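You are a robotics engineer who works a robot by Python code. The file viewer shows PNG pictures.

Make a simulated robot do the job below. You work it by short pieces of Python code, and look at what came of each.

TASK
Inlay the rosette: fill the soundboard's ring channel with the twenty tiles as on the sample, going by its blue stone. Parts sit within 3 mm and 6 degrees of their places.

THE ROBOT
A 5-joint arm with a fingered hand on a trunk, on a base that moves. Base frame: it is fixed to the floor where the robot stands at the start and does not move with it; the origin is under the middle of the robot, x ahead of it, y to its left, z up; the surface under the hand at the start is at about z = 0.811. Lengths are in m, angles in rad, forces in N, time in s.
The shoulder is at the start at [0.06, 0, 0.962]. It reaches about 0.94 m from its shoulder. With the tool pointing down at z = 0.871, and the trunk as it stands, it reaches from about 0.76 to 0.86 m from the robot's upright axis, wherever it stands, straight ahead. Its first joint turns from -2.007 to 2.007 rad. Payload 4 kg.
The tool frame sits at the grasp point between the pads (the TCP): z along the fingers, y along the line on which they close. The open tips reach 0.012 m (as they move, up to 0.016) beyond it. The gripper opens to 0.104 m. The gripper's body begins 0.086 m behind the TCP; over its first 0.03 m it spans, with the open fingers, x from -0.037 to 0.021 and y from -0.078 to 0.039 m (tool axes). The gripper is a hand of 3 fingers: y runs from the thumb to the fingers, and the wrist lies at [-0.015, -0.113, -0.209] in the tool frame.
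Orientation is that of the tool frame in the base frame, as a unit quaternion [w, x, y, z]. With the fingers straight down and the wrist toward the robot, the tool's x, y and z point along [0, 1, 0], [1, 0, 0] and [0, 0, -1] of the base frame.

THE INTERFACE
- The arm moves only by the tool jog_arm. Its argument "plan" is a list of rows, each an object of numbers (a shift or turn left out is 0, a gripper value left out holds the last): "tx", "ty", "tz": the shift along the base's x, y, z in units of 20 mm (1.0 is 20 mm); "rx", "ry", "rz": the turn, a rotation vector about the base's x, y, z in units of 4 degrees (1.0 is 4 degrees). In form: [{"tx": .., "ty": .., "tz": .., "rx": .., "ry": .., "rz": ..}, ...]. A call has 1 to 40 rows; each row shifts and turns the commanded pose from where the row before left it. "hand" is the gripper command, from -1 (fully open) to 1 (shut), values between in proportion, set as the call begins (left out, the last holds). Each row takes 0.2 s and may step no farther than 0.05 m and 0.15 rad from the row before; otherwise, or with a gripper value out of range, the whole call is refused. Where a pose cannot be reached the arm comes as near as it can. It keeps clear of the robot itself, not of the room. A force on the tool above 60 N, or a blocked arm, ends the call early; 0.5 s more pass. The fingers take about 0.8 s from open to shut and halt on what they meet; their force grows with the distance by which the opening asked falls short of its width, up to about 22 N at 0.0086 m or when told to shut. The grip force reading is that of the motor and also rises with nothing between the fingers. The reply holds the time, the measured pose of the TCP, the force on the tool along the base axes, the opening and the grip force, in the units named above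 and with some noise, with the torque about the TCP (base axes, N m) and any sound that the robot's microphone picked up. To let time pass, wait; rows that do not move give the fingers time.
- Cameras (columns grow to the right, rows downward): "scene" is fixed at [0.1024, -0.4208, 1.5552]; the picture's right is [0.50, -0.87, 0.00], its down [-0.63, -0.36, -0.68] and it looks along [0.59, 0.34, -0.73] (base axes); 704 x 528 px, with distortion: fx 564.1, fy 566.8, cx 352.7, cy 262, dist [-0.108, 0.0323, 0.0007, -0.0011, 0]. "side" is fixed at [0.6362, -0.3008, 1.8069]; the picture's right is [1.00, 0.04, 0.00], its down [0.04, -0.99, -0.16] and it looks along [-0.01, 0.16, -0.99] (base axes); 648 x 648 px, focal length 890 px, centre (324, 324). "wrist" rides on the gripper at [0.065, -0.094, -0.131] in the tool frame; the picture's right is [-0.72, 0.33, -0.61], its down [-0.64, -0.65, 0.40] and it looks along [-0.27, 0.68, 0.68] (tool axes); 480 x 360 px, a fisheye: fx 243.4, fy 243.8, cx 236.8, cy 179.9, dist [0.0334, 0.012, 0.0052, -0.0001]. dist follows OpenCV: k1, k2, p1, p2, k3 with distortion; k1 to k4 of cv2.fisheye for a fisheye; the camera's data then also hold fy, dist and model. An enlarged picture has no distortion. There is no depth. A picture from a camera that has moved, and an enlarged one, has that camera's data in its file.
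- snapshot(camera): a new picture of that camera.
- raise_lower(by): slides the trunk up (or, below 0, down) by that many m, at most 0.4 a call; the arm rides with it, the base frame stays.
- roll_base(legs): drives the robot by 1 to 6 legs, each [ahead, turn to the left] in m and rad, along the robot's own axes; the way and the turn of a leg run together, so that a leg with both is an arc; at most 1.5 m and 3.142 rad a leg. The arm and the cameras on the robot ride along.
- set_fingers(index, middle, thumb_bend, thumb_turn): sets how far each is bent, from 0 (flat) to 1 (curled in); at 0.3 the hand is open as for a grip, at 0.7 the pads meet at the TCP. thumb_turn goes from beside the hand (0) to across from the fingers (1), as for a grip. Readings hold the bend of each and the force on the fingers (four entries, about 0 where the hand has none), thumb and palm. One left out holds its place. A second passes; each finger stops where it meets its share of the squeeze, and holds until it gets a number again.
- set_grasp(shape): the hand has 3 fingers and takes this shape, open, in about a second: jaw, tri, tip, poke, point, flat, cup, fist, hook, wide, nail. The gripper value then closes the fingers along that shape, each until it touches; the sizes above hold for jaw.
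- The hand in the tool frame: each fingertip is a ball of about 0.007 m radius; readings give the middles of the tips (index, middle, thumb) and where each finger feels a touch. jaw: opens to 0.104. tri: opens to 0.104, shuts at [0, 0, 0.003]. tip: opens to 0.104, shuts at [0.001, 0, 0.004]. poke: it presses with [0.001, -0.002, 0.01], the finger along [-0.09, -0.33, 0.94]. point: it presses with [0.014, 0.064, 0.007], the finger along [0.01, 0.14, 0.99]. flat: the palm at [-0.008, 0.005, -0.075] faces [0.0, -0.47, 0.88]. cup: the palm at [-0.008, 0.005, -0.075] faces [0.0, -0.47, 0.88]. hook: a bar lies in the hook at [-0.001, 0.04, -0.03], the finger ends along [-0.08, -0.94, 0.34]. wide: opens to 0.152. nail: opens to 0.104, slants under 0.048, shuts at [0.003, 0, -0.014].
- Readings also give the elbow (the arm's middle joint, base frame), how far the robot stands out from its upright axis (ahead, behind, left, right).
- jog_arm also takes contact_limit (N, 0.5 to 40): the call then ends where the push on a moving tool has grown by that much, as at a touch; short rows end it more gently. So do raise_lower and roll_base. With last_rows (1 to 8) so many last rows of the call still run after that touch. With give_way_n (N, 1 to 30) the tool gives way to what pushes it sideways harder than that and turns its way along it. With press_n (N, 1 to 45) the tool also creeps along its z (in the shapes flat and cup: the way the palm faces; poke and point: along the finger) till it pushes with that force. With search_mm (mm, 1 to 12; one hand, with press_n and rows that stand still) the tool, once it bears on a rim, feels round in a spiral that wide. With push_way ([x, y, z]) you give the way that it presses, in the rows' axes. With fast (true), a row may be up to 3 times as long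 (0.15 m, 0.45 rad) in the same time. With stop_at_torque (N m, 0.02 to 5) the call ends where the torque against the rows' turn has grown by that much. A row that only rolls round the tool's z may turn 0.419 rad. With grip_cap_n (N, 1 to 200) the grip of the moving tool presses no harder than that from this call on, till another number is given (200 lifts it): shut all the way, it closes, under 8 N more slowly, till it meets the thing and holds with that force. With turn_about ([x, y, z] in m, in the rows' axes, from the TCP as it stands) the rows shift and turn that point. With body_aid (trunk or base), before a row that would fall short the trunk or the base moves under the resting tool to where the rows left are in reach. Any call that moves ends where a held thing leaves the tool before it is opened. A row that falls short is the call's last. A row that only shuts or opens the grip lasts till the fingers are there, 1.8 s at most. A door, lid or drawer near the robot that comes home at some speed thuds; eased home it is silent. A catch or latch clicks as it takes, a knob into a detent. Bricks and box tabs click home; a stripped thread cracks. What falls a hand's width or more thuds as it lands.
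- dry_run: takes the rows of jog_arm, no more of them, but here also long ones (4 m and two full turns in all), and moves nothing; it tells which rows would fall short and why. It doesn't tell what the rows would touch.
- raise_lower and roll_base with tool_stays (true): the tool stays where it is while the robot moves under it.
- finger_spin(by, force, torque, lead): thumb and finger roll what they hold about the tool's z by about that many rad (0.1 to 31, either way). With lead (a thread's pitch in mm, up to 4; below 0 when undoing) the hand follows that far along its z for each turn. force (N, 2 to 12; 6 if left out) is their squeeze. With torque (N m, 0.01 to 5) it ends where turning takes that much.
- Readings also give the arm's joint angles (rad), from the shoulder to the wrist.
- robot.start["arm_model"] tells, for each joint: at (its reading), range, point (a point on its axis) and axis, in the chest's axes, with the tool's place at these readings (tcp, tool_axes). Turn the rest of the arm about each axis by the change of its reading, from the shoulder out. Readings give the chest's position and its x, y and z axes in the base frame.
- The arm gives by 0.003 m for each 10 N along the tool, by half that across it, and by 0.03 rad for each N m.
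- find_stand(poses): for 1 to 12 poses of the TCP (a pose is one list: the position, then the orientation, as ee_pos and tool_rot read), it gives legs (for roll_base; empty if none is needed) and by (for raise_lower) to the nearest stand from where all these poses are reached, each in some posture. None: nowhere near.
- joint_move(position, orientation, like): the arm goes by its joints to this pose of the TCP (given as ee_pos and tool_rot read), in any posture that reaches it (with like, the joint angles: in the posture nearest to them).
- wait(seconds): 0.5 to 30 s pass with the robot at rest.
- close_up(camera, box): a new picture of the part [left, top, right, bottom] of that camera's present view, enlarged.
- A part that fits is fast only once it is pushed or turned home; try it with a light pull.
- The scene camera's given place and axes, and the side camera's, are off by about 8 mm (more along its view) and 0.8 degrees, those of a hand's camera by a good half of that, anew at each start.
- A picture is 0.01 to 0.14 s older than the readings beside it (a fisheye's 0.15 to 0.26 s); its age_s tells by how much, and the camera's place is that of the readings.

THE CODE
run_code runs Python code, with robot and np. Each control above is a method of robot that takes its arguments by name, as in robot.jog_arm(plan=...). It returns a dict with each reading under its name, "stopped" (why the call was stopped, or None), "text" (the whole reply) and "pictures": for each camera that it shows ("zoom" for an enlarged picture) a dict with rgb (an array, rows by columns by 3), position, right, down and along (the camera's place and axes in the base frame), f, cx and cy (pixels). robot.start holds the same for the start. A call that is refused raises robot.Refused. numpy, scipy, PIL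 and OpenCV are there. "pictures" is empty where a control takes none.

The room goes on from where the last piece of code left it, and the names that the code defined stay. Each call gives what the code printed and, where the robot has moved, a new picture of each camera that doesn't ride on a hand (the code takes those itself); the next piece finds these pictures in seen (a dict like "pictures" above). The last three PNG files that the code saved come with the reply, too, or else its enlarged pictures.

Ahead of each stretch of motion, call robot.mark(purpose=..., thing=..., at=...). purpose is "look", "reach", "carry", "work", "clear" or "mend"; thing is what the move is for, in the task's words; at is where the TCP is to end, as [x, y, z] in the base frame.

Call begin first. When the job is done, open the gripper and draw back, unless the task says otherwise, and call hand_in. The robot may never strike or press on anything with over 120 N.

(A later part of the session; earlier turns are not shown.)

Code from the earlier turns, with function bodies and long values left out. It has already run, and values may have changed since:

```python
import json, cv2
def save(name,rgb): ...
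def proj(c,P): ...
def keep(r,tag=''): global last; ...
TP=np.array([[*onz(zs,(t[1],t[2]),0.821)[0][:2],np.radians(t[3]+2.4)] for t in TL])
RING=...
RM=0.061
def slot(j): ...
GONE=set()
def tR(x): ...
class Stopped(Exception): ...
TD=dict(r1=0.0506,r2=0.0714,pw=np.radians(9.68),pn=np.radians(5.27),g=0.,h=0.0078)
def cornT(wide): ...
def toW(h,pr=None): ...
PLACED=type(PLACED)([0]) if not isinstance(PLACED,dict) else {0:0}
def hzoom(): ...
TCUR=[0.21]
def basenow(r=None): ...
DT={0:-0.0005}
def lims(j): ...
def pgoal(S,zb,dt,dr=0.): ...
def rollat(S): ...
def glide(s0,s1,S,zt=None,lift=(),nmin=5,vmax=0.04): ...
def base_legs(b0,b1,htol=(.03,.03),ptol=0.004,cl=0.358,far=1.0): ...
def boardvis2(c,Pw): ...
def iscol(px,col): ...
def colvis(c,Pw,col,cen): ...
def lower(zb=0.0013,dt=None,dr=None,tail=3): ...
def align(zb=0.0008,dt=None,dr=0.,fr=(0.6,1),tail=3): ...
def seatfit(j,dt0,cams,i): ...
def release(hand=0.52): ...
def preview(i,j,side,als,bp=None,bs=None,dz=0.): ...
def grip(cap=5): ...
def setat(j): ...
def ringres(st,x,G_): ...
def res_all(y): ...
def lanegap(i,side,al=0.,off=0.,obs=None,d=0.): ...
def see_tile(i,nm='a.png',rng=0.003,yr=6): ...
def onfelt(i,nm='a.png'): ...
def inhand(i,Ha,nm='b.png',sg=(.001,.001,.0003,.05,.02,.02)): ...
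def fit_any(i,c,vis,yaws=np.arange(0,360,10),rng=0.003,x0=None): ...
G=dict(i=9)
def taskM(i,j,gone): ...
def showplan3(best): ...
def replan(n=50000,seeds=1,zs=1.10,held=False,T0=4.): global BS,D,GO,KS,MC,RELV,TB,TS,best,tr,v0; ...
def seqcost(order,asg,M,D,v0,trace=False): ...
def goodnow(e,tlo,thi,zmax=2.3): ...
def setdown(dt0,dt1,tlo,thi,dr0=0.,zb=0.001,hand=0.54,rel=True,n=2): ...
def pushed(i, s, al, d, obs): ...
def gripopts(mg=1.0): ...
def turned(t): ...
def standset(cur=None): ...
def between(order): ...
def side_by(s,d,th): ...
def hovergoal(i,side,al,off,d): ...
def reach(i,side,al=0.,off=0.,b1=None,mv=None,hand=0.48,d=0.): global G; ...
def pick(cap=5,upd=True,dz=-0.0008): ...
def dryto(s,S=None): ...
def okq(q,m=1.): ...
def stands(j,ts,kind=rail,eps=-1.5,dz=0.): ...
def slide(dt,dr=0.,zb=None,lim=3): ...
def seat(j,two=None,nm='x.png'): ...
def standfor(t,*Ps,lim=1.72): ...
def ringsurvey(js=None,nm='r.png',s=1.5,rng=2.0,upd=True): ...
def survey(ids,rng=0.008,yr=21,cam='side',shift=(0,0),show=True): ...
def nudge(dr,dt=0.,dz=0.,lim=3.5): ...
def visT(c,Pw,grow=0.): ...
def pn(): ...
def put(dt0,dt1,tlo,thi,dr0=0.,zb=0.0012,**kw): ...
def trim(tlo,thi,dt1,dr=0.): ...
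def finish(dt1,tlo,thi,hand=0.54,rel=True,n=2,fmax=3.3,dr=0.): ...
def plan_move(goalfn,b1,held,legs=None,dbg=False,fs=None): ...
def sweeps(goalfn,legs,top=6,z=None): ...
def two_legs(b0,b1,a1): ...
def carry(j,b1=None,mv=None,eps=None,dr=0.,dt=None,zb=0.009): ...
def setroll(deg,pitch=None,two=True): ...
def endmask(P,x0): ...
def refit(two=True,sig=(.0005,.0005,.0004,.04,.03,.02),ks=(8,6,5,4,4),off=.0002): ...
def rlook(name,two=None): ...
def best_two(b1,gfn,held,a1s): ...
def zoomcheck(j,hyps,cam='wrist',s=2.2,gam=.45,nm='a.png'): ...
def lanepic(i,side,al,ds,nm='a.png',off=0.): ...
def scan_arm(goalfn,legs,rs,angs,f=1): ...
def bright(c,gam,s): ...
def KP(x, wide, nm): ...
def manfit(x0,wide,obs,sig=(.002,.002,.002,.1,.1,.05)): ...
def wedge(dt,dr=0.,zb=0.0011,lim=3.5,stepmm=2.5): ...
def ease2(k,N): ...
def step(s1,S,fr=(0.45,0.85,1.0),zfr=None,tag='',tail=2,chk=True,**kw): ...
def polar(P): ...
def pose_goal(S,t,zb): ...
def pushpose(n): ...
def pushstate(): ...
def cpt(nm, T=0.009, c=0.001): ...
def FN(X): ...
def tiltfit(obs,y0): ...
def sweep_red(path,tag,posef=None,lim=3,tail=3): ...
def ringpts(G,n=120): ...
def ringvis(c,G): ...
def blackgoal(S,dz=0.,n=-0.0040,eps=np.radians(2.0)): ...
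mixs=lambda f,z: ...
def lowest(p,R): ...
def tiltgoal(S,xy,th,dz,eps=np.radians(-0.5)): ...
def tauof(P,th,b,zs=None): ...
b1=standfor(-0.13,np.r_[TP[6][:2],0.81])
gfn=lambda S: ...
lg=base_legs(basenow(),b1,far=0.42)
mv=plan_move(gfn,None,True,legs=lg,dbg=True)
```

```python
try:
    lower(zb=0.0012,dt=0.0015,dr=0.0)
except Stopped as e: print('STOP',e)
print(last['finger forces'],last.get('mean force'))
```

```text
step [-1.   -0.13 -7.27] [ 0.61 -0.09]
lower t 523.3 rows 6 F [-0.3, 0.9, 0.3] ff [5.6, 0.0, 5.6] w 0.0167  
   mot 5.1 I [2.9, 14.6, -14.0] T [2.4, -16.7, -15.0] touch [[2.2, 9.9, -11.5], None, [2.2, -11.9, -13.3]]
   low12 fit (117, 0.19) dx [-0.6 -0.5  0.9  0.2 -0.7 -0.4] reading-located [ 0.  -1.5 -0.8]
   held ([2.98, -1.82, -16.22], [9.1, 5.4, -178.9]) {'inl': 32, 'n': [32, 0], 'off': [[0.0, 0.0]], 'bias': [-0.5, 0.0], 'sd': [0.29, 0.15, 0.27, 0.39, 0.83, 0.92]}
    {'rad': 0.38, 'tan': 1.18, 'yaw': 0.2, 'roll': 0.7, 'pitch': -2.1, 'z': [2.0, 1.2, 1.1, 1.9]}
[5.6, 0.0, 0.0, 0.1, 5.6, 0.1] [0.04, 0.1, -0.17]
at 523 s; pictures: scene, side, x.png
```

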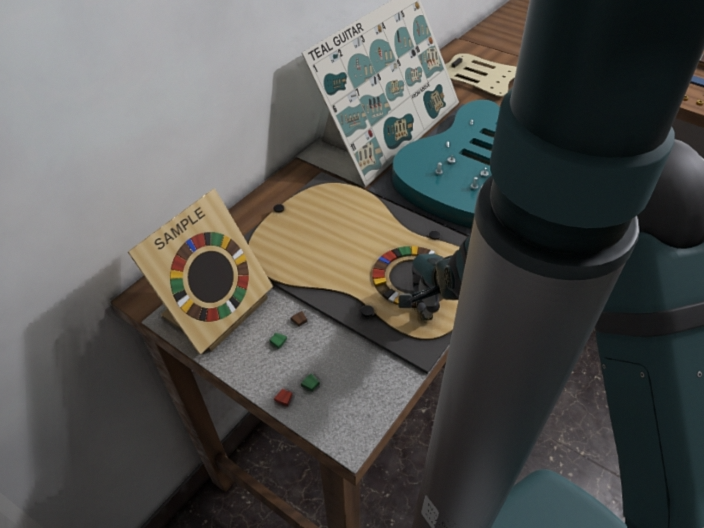

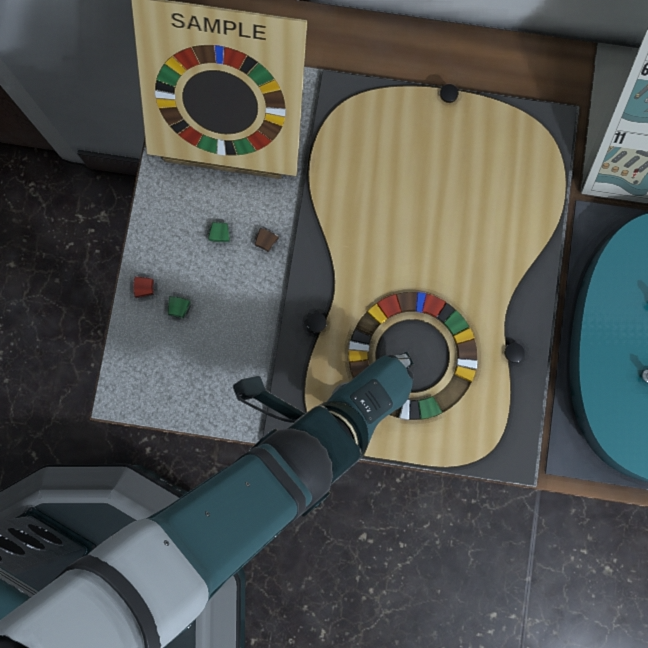

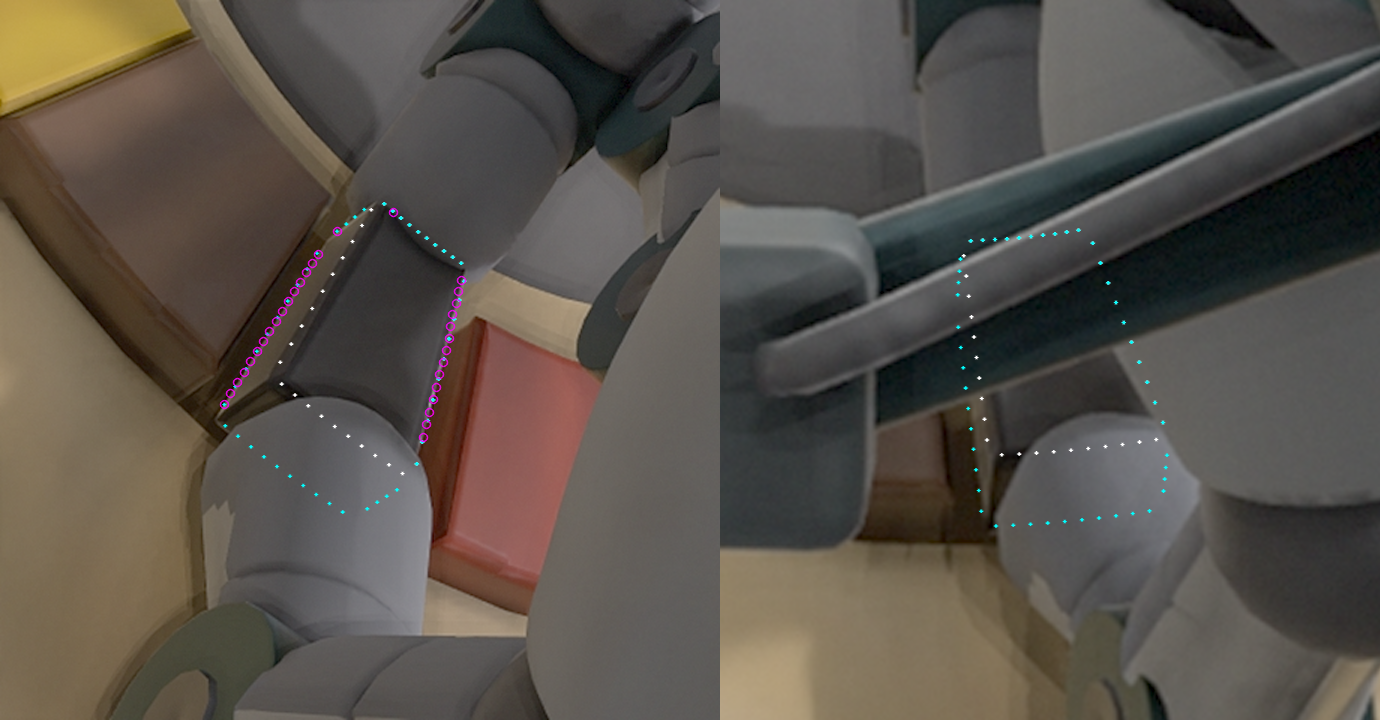

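```python
try:
    align(zb=0.0008,dt=0.0013,dr=0.0002,fr=(.5,1))
except Stopped as e: print('STOP',e)
print(last['finger forces'],last.get('mean force'))
```

```text
step [ 0.2   0.01 -0.33] [0.01 0.04]
align t 524.4 rows 5 F [0.6, 1.0, 0.3] ff [5.7, 0.1, 5.6] w 0.0167  
   mot 4.6 I [2.9, 14.6, -14.0] T [2.4, -16.7, -15.0] touch [[1.9, 9.1, -12.1], None, [2.1, -10.7, -13.0]]
   mean force [-0.11, 0.19, -0.02]
   al12 fit (116, 0.2) dx [-0.6 -0.5  1.   0.1 -0.7 -0.3] reading-located [-0.1 -1.5 -0.8]
   held ([3.1, -1.76, -16.2], [9.4, 6.9, -178.7]) {'inl': 33, 'n': [33, 0], 'off': [[0.0, 0.0]], 'bias': [-0.5, 0.0], 'sd': [0.29, 0.16, 0.27, 0.39, 0.83, 0.89]}
    {'rad': 0.42, 'tan': 1.13, 'yaw': 0.1, 'roll': 0.9, 'pitch': -3.0, 'z': [2.2, 1.1, 0.9, 2.0]}
[5.7, 0.1, 0.1, 0.0, 5.6, 0.0] [-0.11, 0.19, -0.02]
at 524 s; pictures: scene, side, x.png
```

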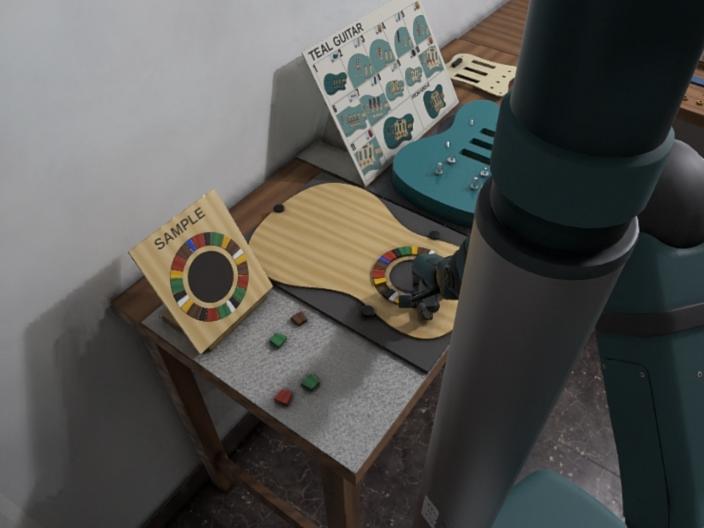

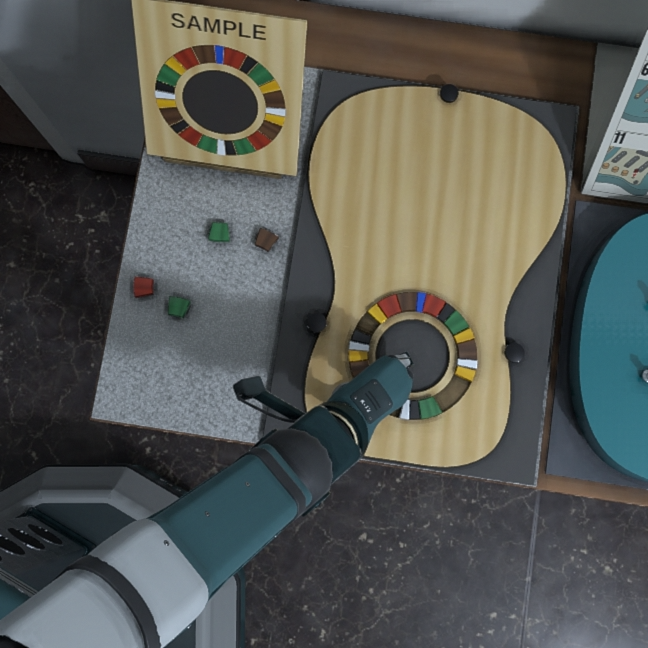

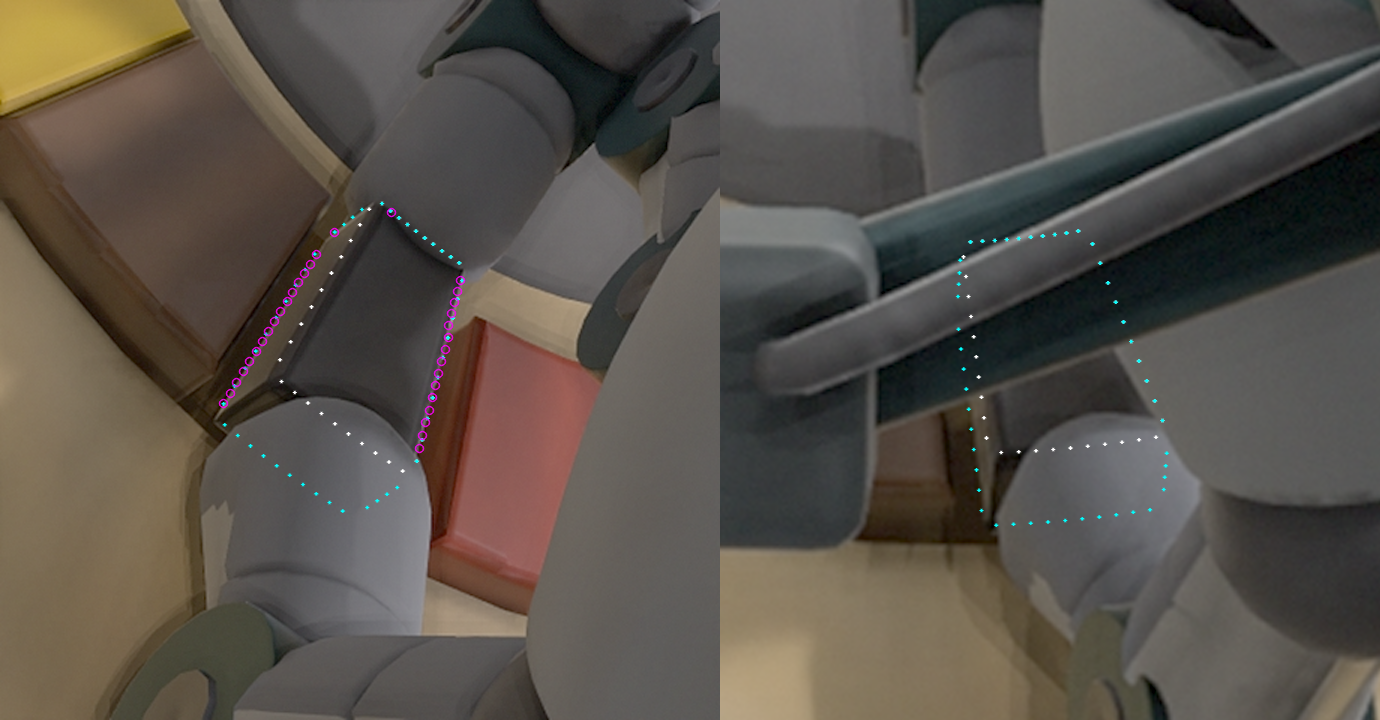

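```python
c=hzoom()
x=toW(G['H']) if True else None
print(np.round(x,4))
def overlay(c,x,wide,s=2.4,gam=0.55,box=None,nm='a.png',j=12):
    im=cv2.resize((255*np.clip(c['rgb']/255.,0,1)**gam).astype(np.uint8),None,fx=s,fy=s,interpolation=cv2.INTER_CUBIC)
    a=slot(j)[0] if isinstance(slot(j),(tuple,list)) else slot(j)
    aa=a+np.linspace(-0.45,0.45,61)
    for r in (RING['ro'],RING['ri']):
        P=np.c_[RING['x']+r*np.cos(aa),RING['y']+r*np.sin(aa),np.full(len(aa),RING['z'])]
        for u in proj(c,P): cv2.circle(im,(int((u[0]+.5)*s),int((u[1]+.5)*s)),1,(0,255,0),-1)
    if box is not None: im=im[int(box[1]*s):int(box[3]*s),int(box[0]*s):int(box[2]*s)]
    save(nm,im)
print(slot(12))
overlay(c,x,False,s=3,box=(60,90,360,390))
```

```text
[ 0.6784 -0.2052  0.8273 -2.5174  0.0165 -0.052 ]
[ 0.6778 -0.2044 -2.5381]
Traceback (most recent call last):
  File "code374", line 14, in <module>
    overlay(c,x,False,s=3,box=(60,90,360,390))
    ~~~~~~~^^^^^^^^^^^^^^^^^^^^^^^^^^^^^^^^^^^
  File "code374", line 7, in overlay
    aa=a+np.linspace(-0.45,0.45,61)
       ~^~~~~~~~~~~~~~~~~~~~~~~~~~~
ValueError: operands could not be broadcast together with shapes (3,) (61,)
at 524 s; pictures: 1919_zoom.png
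```

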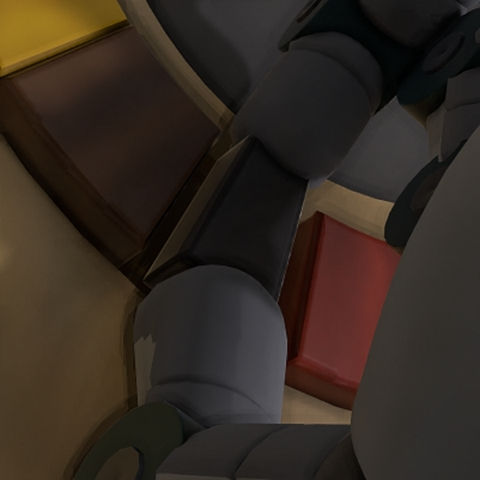

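```python
def overlay(c,x,wide,s=2.4,gam=0.55,box=None,nm='a.png',j=12,h=0.009,ret=False):
    im=cv2.resize((255*np.clip(c['rgb']/255.,0,1)**gam).astype(np.uint8),None,fx=s,fy=s,interpolation=cv2.INTER_CUBIC)
    a=slot(j)[2]
    aa=a+np.linspace(-0.45,0.45,61)
    for r in (RING['ro'],RING['ri']):
        P=np.c_[RING['x']+r*np.cos(aa),RING['y']+r*np.sin(aa),np.full(len(aa),RING['z'])]
        for u in proj(c,P): cv2.circle(im,(int((u[0]+.5)*s),int((u[1]+.5)*s)),1,(0,255,0),-1)
    if x is not None:
        K=cornT(wide); R=tR(x)
        for dz,col in ((0,(255,255,255)),(-TD['h'],(0,255,255))):
            Kk=np.array(K,float); 
            if Kk.shape[1]==2: Kk=np.c_[Kk,np.zeros(len(Kk))]
            Kk=Kk[:4].copy(); Kk[:,2]=dz
            for u in proj(c,x[:3]+Kk@R.T): cv2.circle(im,(int((u[0]+.5)*s),int((u[1]+.5)*s)),3,col,1)
    if box is not None: im=im[int(box[1]*s):int(box[3]*s),int(box[0]*s):int(box[2]*s)]
    if ret: return im
    save(nm,im)
print(cornT(False))
overlay(c,x,False,s=3.4,box=(80,100,360,380))
```

```text
[[ 0.0101  0.0066  0.    ]
 [-0.0106  0.0046  0.    ]
 [-0.0106 -0.0046  0.    ]
 [ 0.0101 -0.0066  0.    ]]
at 524 s; pictures: a.png
```

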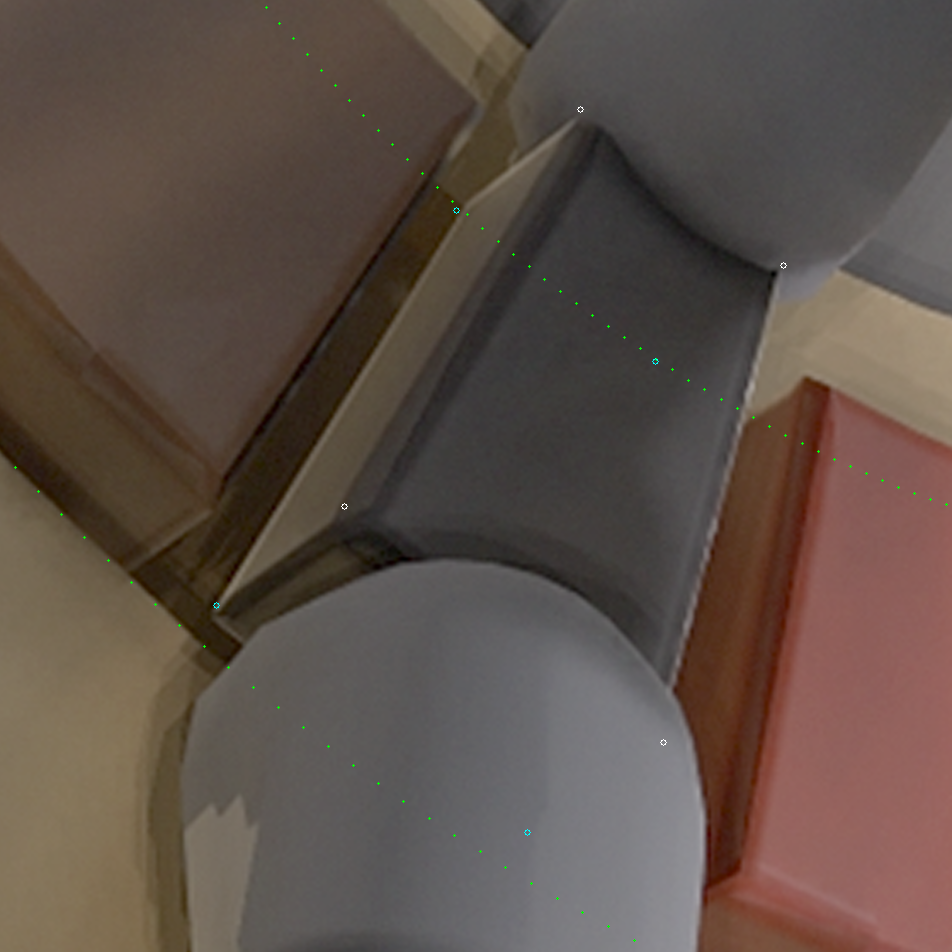

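```python
try:
    align(zb=0.0008,dt=0.0013,dr=-0.00015,fr=(.5,1))
except Stopped as e: print('STOP',e)
print(last['finger forces'],last.get('mean force'))
c=hzoom(); overlay(c,toW(G['H']),False,s=3.4,box=(80,100,360,380))
```

```text
step [ 0.55  0.21 -0.13] [0.14 0.03]
align t 525.5 rows 5 F [0.6, -0.1, -0.1] ff [5.7, 0.0, 5.6] w 0.0167  
   mot 4.8 I [2.9, 14.6, -14.0] T [2.4, -16.7, -15.0] touch [[2.1, 10.4, -12.4], None, [1.9, -11.4, -12.4]]
   mean force [-0.32, -0.13, -0.21]
   al12 fit (116, 0.22) dx [-1.2  0.5  0.5  0.7 -1.4 -1. ] reading-located [-0.  -1.9 -0.3]
   held ([3.13, -1.59, -16.2], [9.8, 7.7, -178.5]) {'inl': 31, 'n': [31, 0], 'off': [[0.0, 0.0]], 'bias': [-0.7, 0.0], 'sd': [0.3, 0.16, 0.27, 0.41, 0.83, 0.89]}
    {'rad': -0.15, 'tan': 0.48, 'yaw': 0.7, 'roll': 1.0, 'pitch': -3.5, 'z': [2.0, 0.7, 0.5, 1.7]}
[5.7, 0.0, 0.0, 0.0, 5.6, 0.0] [-0.32, -0.13, -0.21]
at 526 s; pictures: scene, side, x.png, a.png
```

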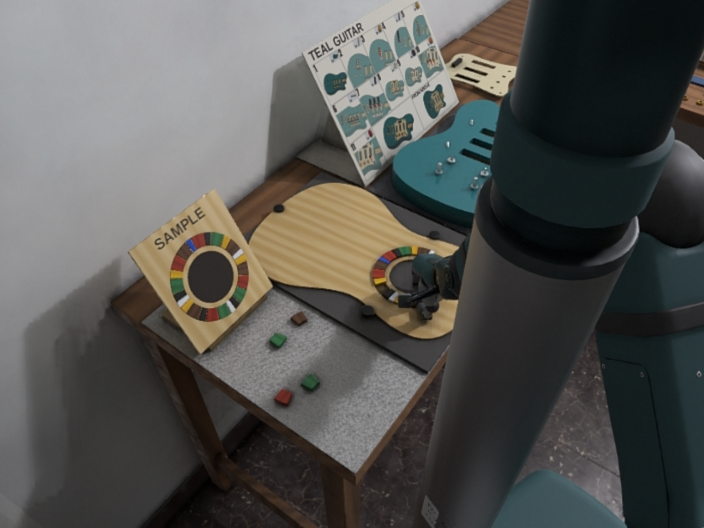

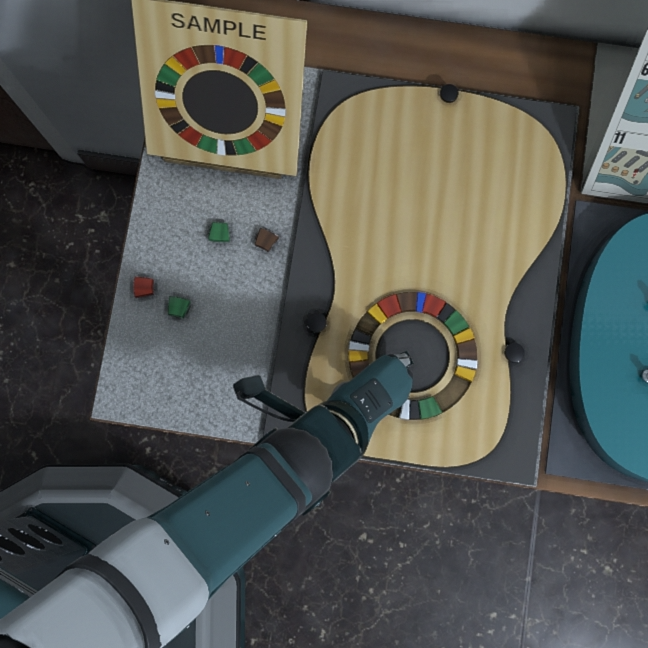

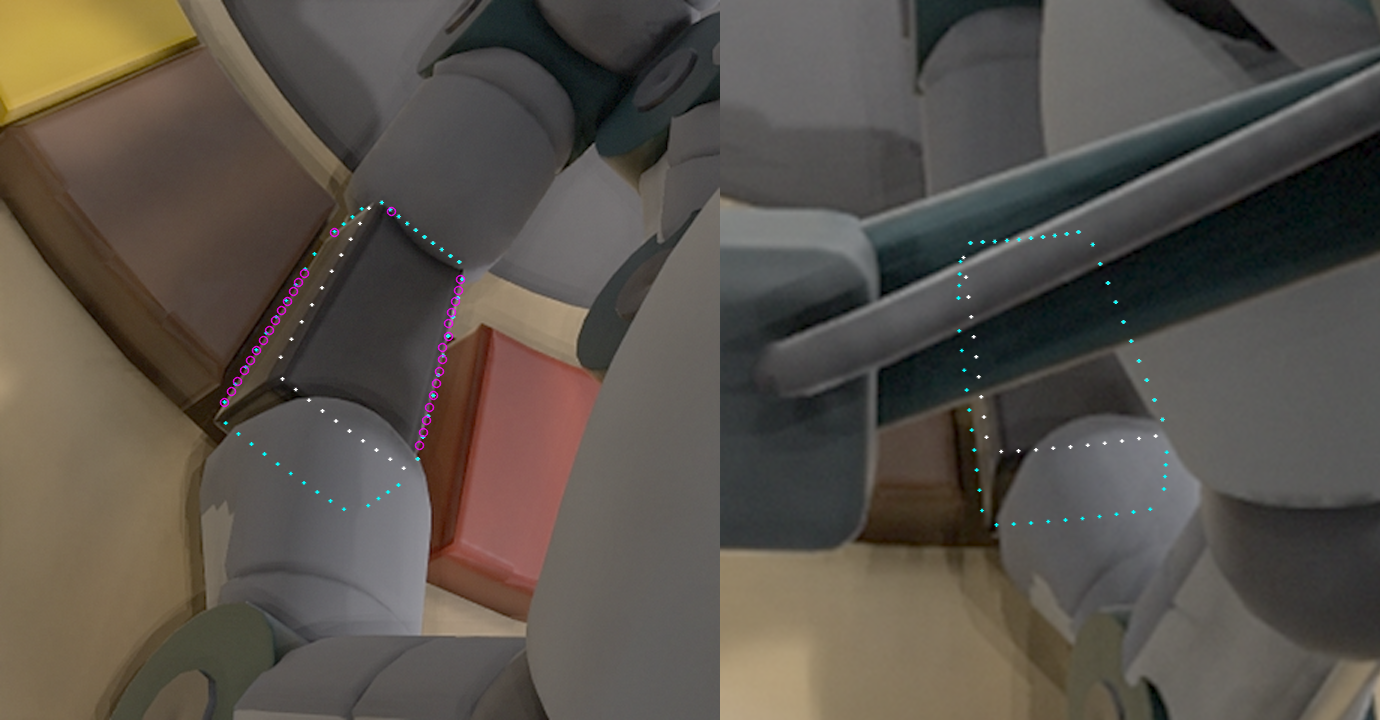

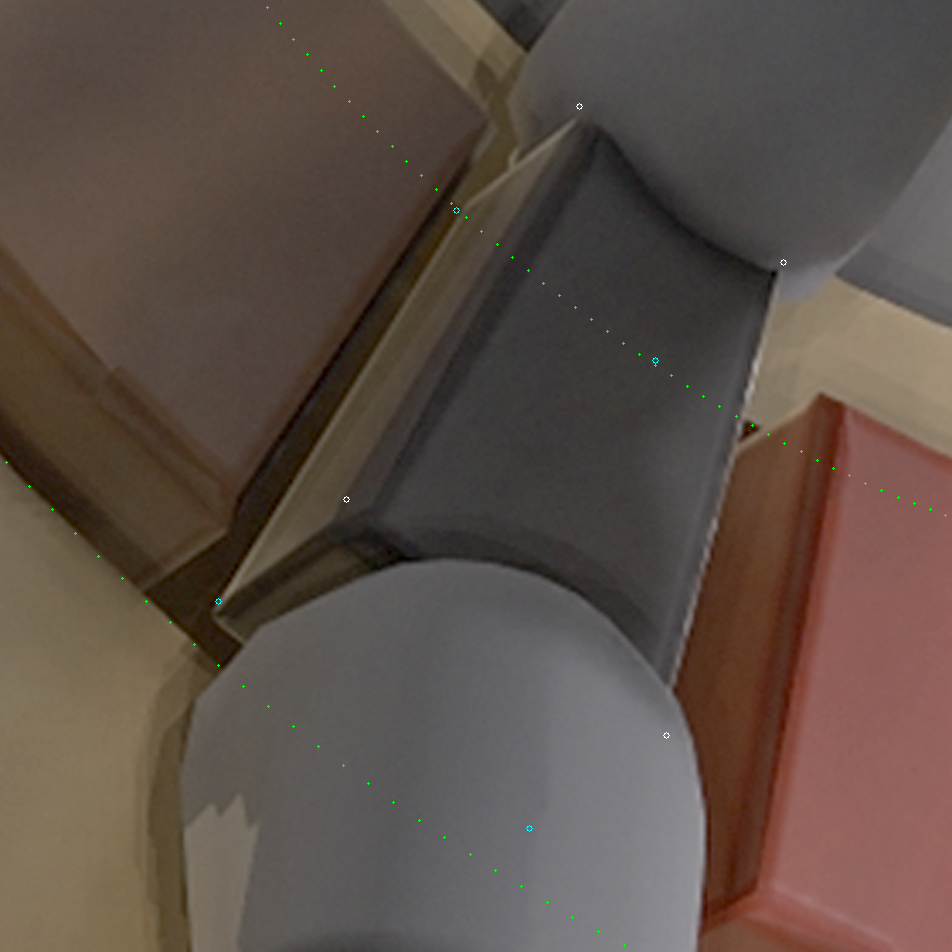

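```python
try:
    release(0.54)
except Stopped as e: print('STOP',e)
c=hzoom(); overlay(c,None,False,s=2,nm='a.png')
```

```text
open t 527.0 rows 3 F [0.4, -0.4, 0.5] ff [0.0, 0.1, 0.0] w 0.0236  
   mot 0.1 I [3.3, 19.6, -13.3] T [1.5, -20.4, -14.0] touch -
   open12 fit (117, 0.2) dx [-1.3  0.4  0.5  0.8 -1.4 -0.9] reading-located [ 0.  -1.8 -0.4]
   seated? {'rad': -0.13, 'tan': 1.86, 'yaw': -1.8, 'roll': -3.0, 'pitch': -2.5, 'z': [-2.5, -3.3, -2.8, -1.9]} {'inl': 34, 'n': [37, 1], 'off': [[-0.16, 0.02]], 'bias': [-1.4, 0.9], 'sd': [1.1, 0.35, 1.14, 0.75, 1.21, 2.2]}
at 527 s; pictures: scene, side, x.png, a.png
```

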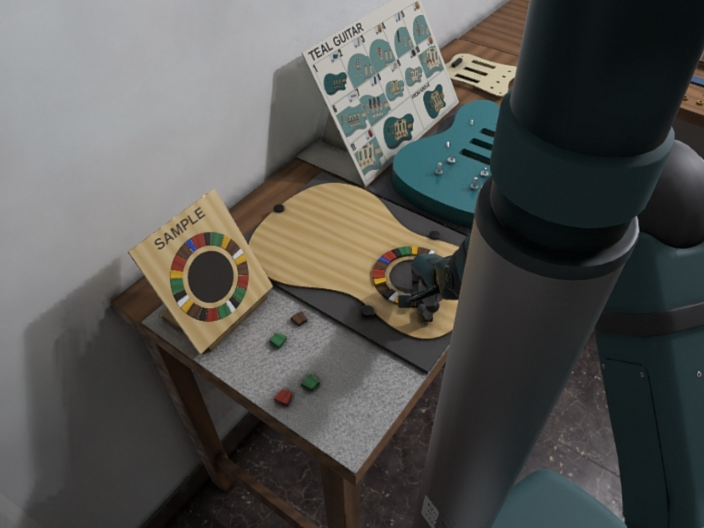

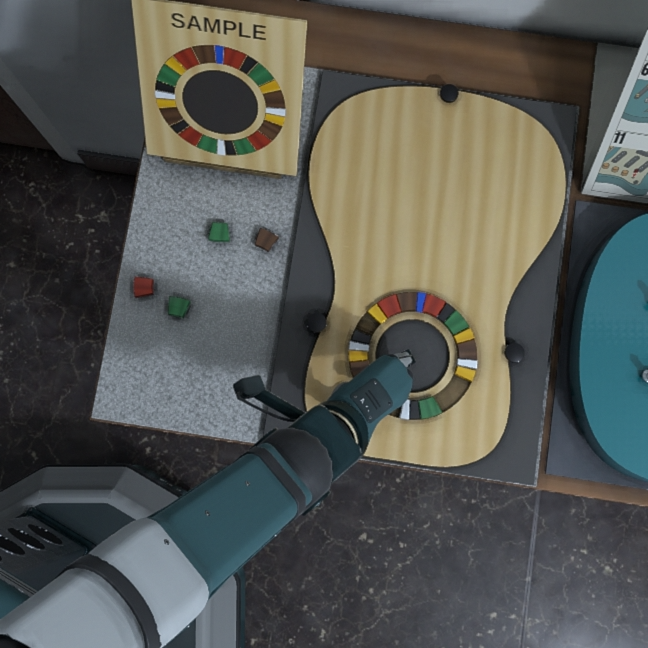

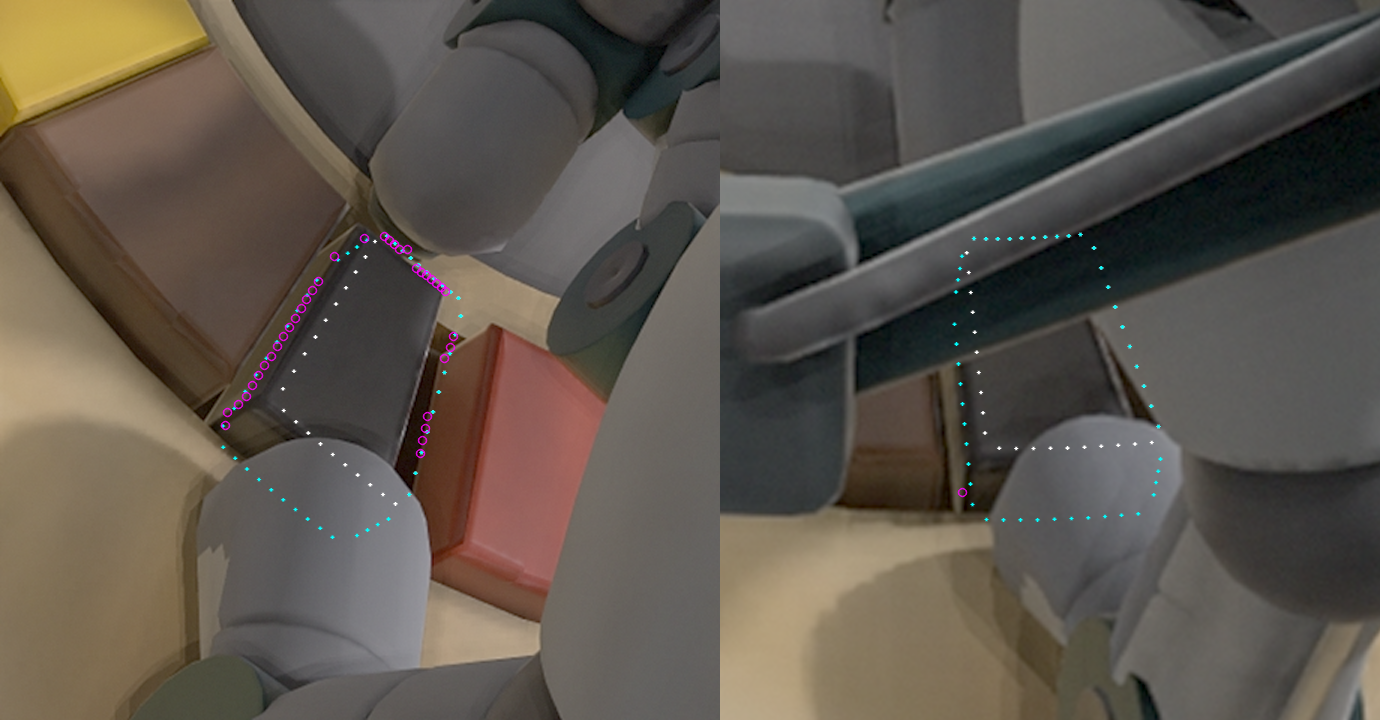

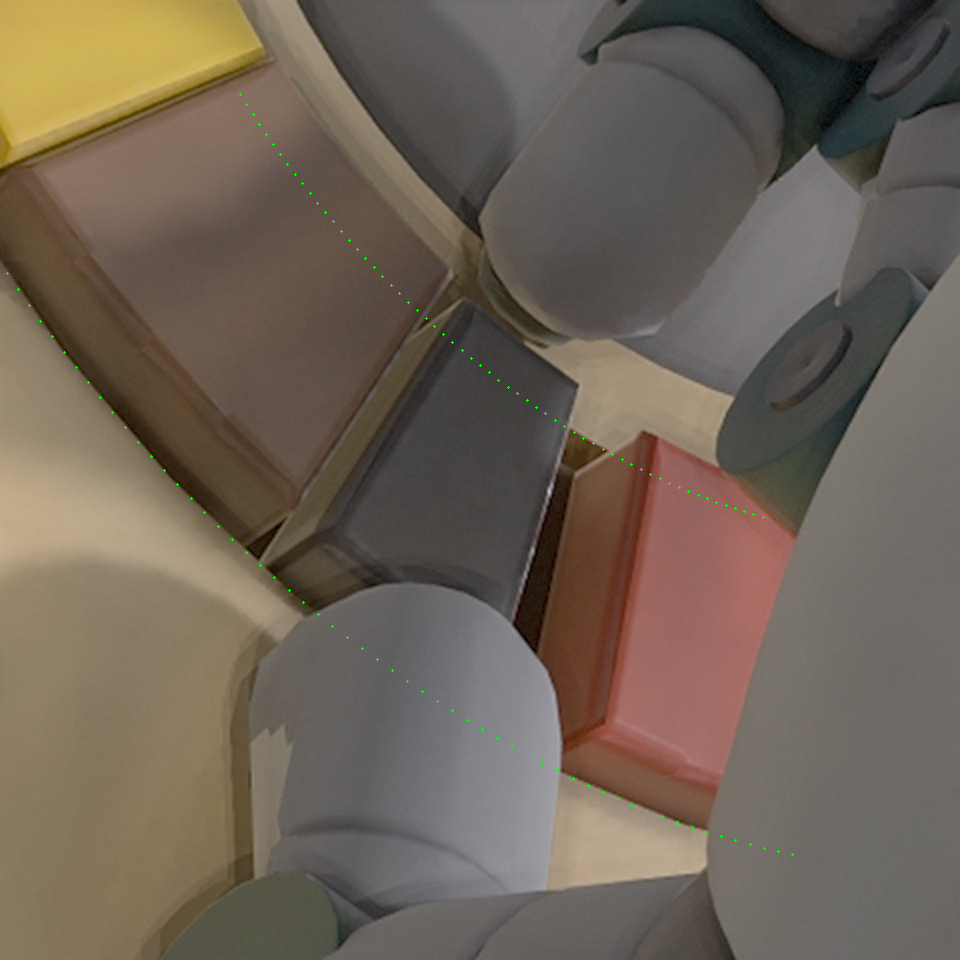

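```python
def seatov(c,items,s=3.2,gam=0.55,box=None,nm='a.png'):
    im=cv2.resize((255*np.clip(c['rgb']/255.,0,1)**gam).astype(np.uint8),None,fx=s,fy=s,interpolation=cv2.INTER_CUBIC)
    for j,dt,wide in items:
        a=slot(j)[2]+dt/RM; half=TD['pw'] if wide else TD['pn']
        def P(r,da,z): return np.array([[RING['x']+r*np.cos(a+da),RING['y']+r*np.sin(a+da),RING['z']+z]])
        for r in (TD['r1'],TD['r2']):
            for da in (-half,half):
                for z,col in ((0.005,(255,255,255)),(0.004,(255,255,0)),(0.0,(0,255,255))):
                    u=proj(c,P(r,da,z))[0]; cv2.circle(im,(int((u[0]+.5)*s),int((u[1]+.5)*s)),3,col,1)
    if box is not None: im=im[int(box[1]*s):int(box[3]*s),int(box[0]*s):int(box[2]*s)]
    save(nm,im)
seatov(c,[(12,0.0003,False),(13,-0.0008,True),(11,0.0054,True)],s=3.6,box=(90,110,380,400))
```

```text
at 527 s; pictures: a.png
```

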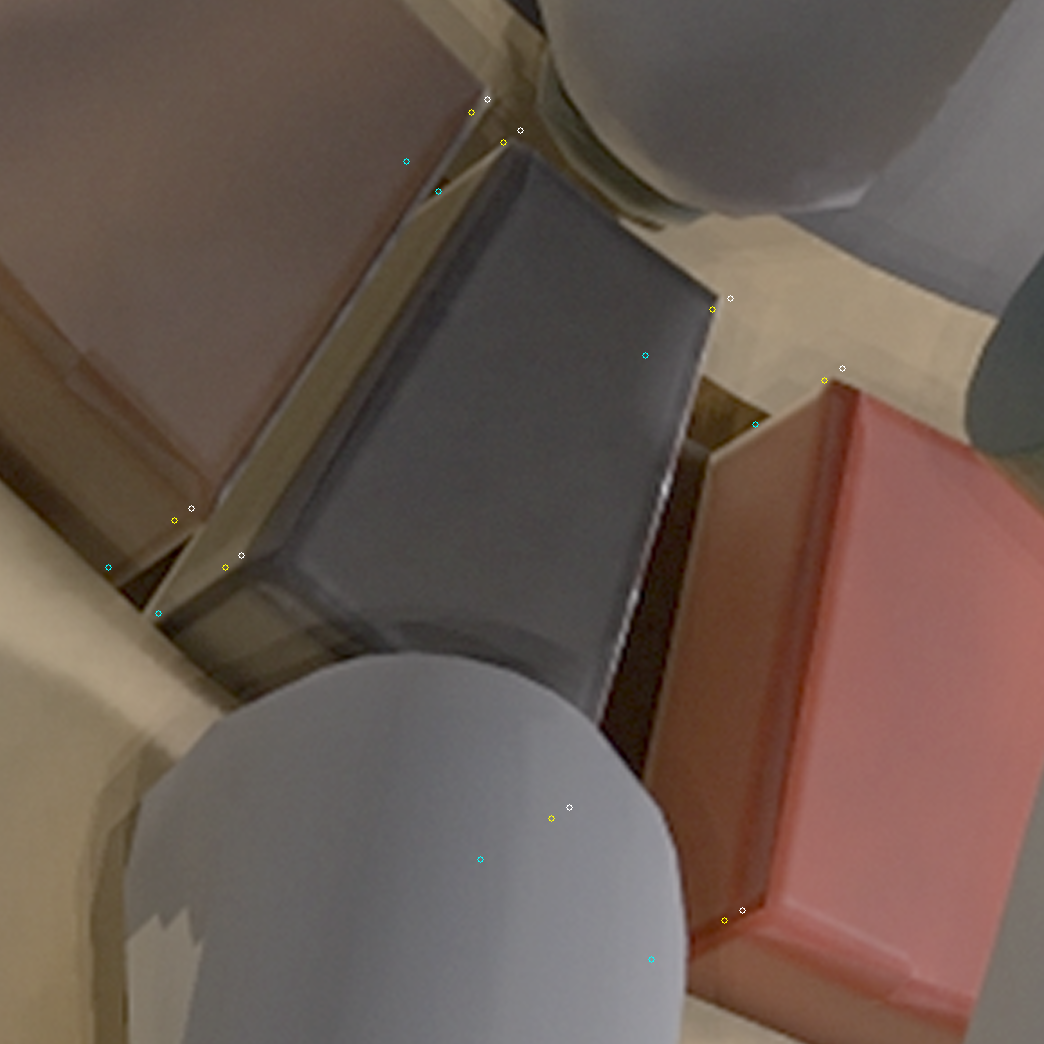

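```python
DT[12]=0.0005; print(PLACED,GONE)
preview(6,16,0,[0,-3,-5,-8],basenow(),turned(0.86))
survey([6,5,8,1])
gfn=hovergoal(6,0,np.radians(-5),0,0)
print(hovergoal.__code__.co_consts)
```

```text
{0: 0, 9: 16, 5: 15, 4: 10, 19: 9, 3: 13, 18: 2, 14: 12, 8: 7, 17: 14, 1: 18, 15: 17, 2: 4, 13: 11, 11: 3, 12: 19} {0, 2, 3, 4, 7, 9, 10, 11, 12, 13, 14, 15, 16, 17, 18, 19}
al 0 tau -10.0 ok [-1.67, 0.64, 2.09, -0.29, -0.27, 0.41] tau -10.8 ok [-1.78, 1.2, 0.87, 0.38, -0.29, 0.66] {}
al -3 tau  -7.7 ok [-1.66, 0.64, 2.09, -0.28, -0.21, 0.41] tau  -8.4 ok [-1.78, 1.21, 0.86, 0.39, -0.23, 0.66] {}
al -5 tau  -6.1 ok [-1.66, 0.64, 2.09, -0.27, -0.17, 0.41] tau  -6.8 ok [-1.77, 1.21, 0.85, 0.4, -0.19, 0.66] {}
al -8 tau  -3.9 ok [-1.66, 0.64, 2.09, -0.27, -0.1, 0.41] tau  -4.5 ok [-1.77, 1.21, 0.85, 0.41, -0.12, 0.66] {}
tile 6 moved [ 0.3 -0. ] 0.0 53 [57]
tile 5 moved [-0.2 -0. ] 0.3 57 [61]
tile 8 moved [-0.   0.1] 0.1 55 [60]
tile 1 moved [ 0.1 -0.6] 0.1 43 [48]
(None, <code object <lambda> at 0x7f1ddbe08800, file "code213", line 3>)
at 527 s; pictures: a.png
```

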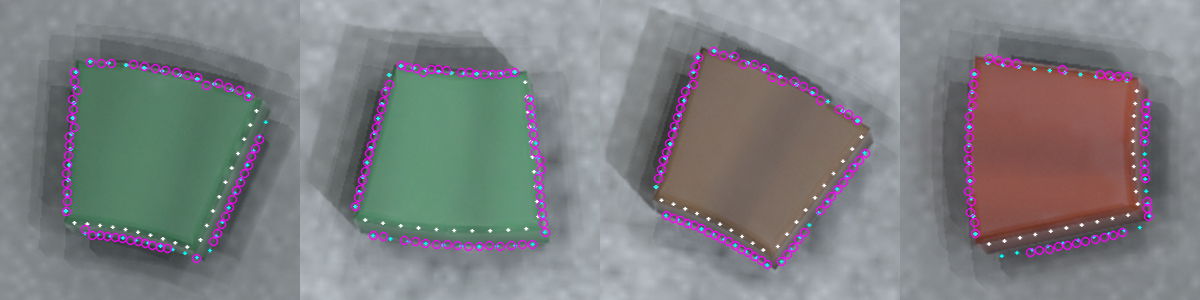

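```python
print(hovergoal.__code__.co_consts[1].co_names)
try:
    reach(6,0,al=-5,hand=0.48)
except Stopped as e: print('STOP',e)
```

```text
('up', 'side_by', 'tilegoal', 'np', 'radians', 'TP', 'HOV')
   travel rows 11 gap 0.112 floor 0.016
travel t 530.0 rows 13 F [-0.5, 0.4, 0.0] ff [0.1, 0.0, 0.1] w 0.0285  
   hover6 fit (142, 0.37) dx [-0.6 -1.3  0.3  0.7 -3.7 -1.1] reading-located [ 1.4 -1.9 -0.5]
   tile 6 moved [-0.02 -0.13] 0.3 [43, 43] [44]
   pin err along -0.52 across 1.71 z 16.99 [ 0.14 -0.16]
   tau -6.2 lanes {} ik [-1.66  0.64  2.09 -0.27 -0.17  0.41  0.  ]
at 530 s; pictures: scene, side, a.png
```

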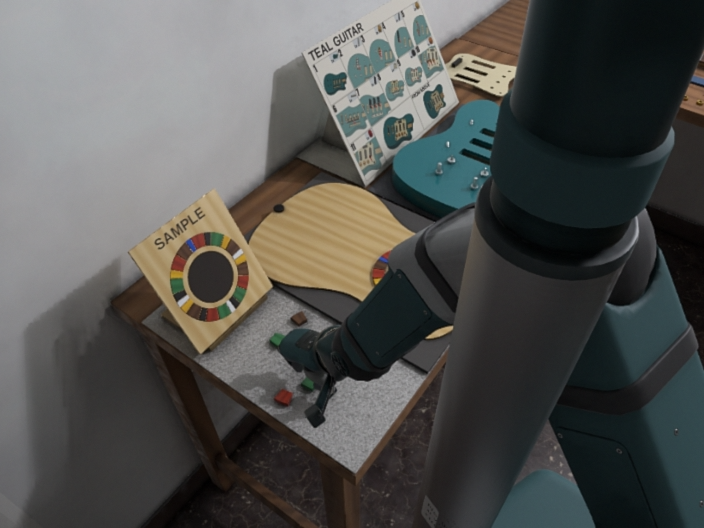

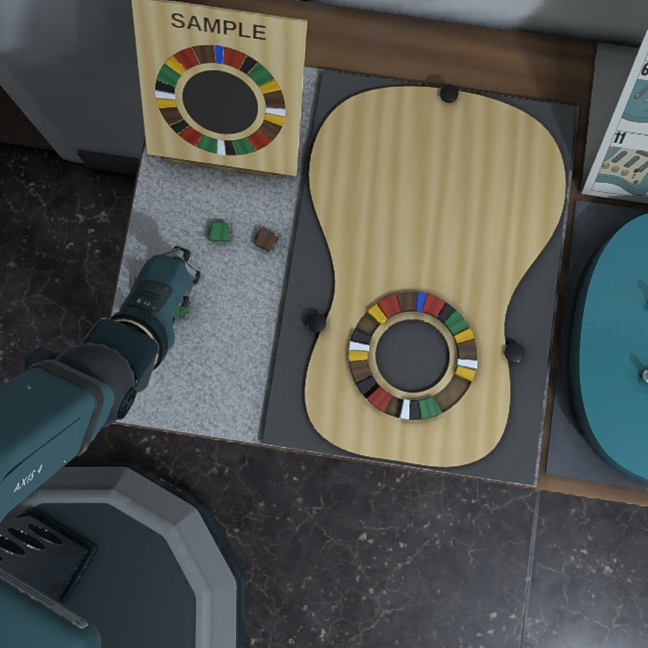

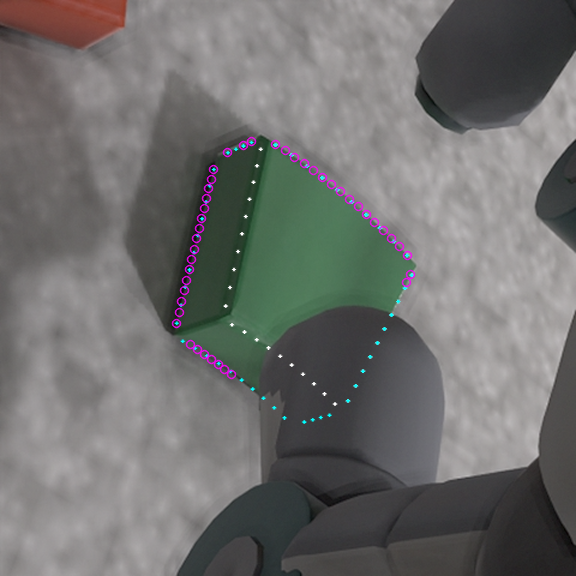

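```python
ringsurvey(upd=False,nm='r.png')
try:
    setat(16); pick()
except Stopped as e: print('STOP',e)
print(last['grip_width'],last['finger forces'])
```

```text
tan 0:+0.1 1:-0.3 2:-0.5 3:+0.1 4:-0.5 5:-0.9 8:-0.0 9:-0.1 11:+5.5 12:+1.0 13:+0.3 14:+0.0 15:+0.3 17:-1.9 18:-1.4 19:-0.9
   step [  1.77  -0.03 -17.34] [0.21 0.19]
down t 531.1 rows 4 F [-0.6, 0.4, 0.0] ff [0.0, 0.0, 0.0] w 0.0285  
press t 531.9 rows 3 F [-0.4, -0.8, 2.9] ff [0.4, 0.0, 2.3] w 0.0288  
   mot 0.0 I [3.9, 20.7, -13.7] T [1.9, -21.7, -16.0] touch [[5.9, 16.4, -7.2], None, [3.7, -22.3, -8.3]]
   down6 fit (133, 0.32) dx [-0.7  0.5  0.5  0.6 -2.4 -0.2] reading-located [ 0.7 -1.7 -1.1]
   pin err along 0.76 across -0.24 z -1.99 [0.08 0.22]
shut t 533.0 rows 3 F [0.8, 0.8, 2.0] ff [4.6, 0.1, 4.0] w 0.0184  
   mot 4.8 I [2.8, 14.9, -14.2] T [2.4, -16.8, -14.8] touch [[2.5, 9.8, -10.4], None, [2.5, -13.1, -13.3]]
   shut6 fit (125, 0.31) dx [-0.9  0.4  0.4  0.7 -2.5 -0.3] reading-located [ 0.7 -1.7 -1.1]
   on felt ([2.7, -2.96, -16.84], [1.5, 6.6, -4.4]) [40, 42, 40, 40] [42]
lift t 534.4 rows 6 F [-0.8, 1.3, -0.4] ff [4.7, 0.0, 4.8] w 0.0164  
   mot 5.5 I [3.1, 15.2, -13.0] T [2.4, -16.8, -14.8] touch [[2.2, 10.2, -12.3], None, [1.7, -11.9, -12.9]]
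   lift6 fit (166, 0.33) dx [ 1.1 -0.5  0.3 -0.1 -3.2  0.8] reading-located [ 1.2 -1.1 -0.8]
   held ([3.09, -2.66, -16.83], [1.7, 6.5, -5.3]) [43, 43] [43]
0.0164 [4.7, 0.0, 0.0, 0.0, 4.8, 0.0]
at 534 s; pictures: scene, side, r.png, y.png
```

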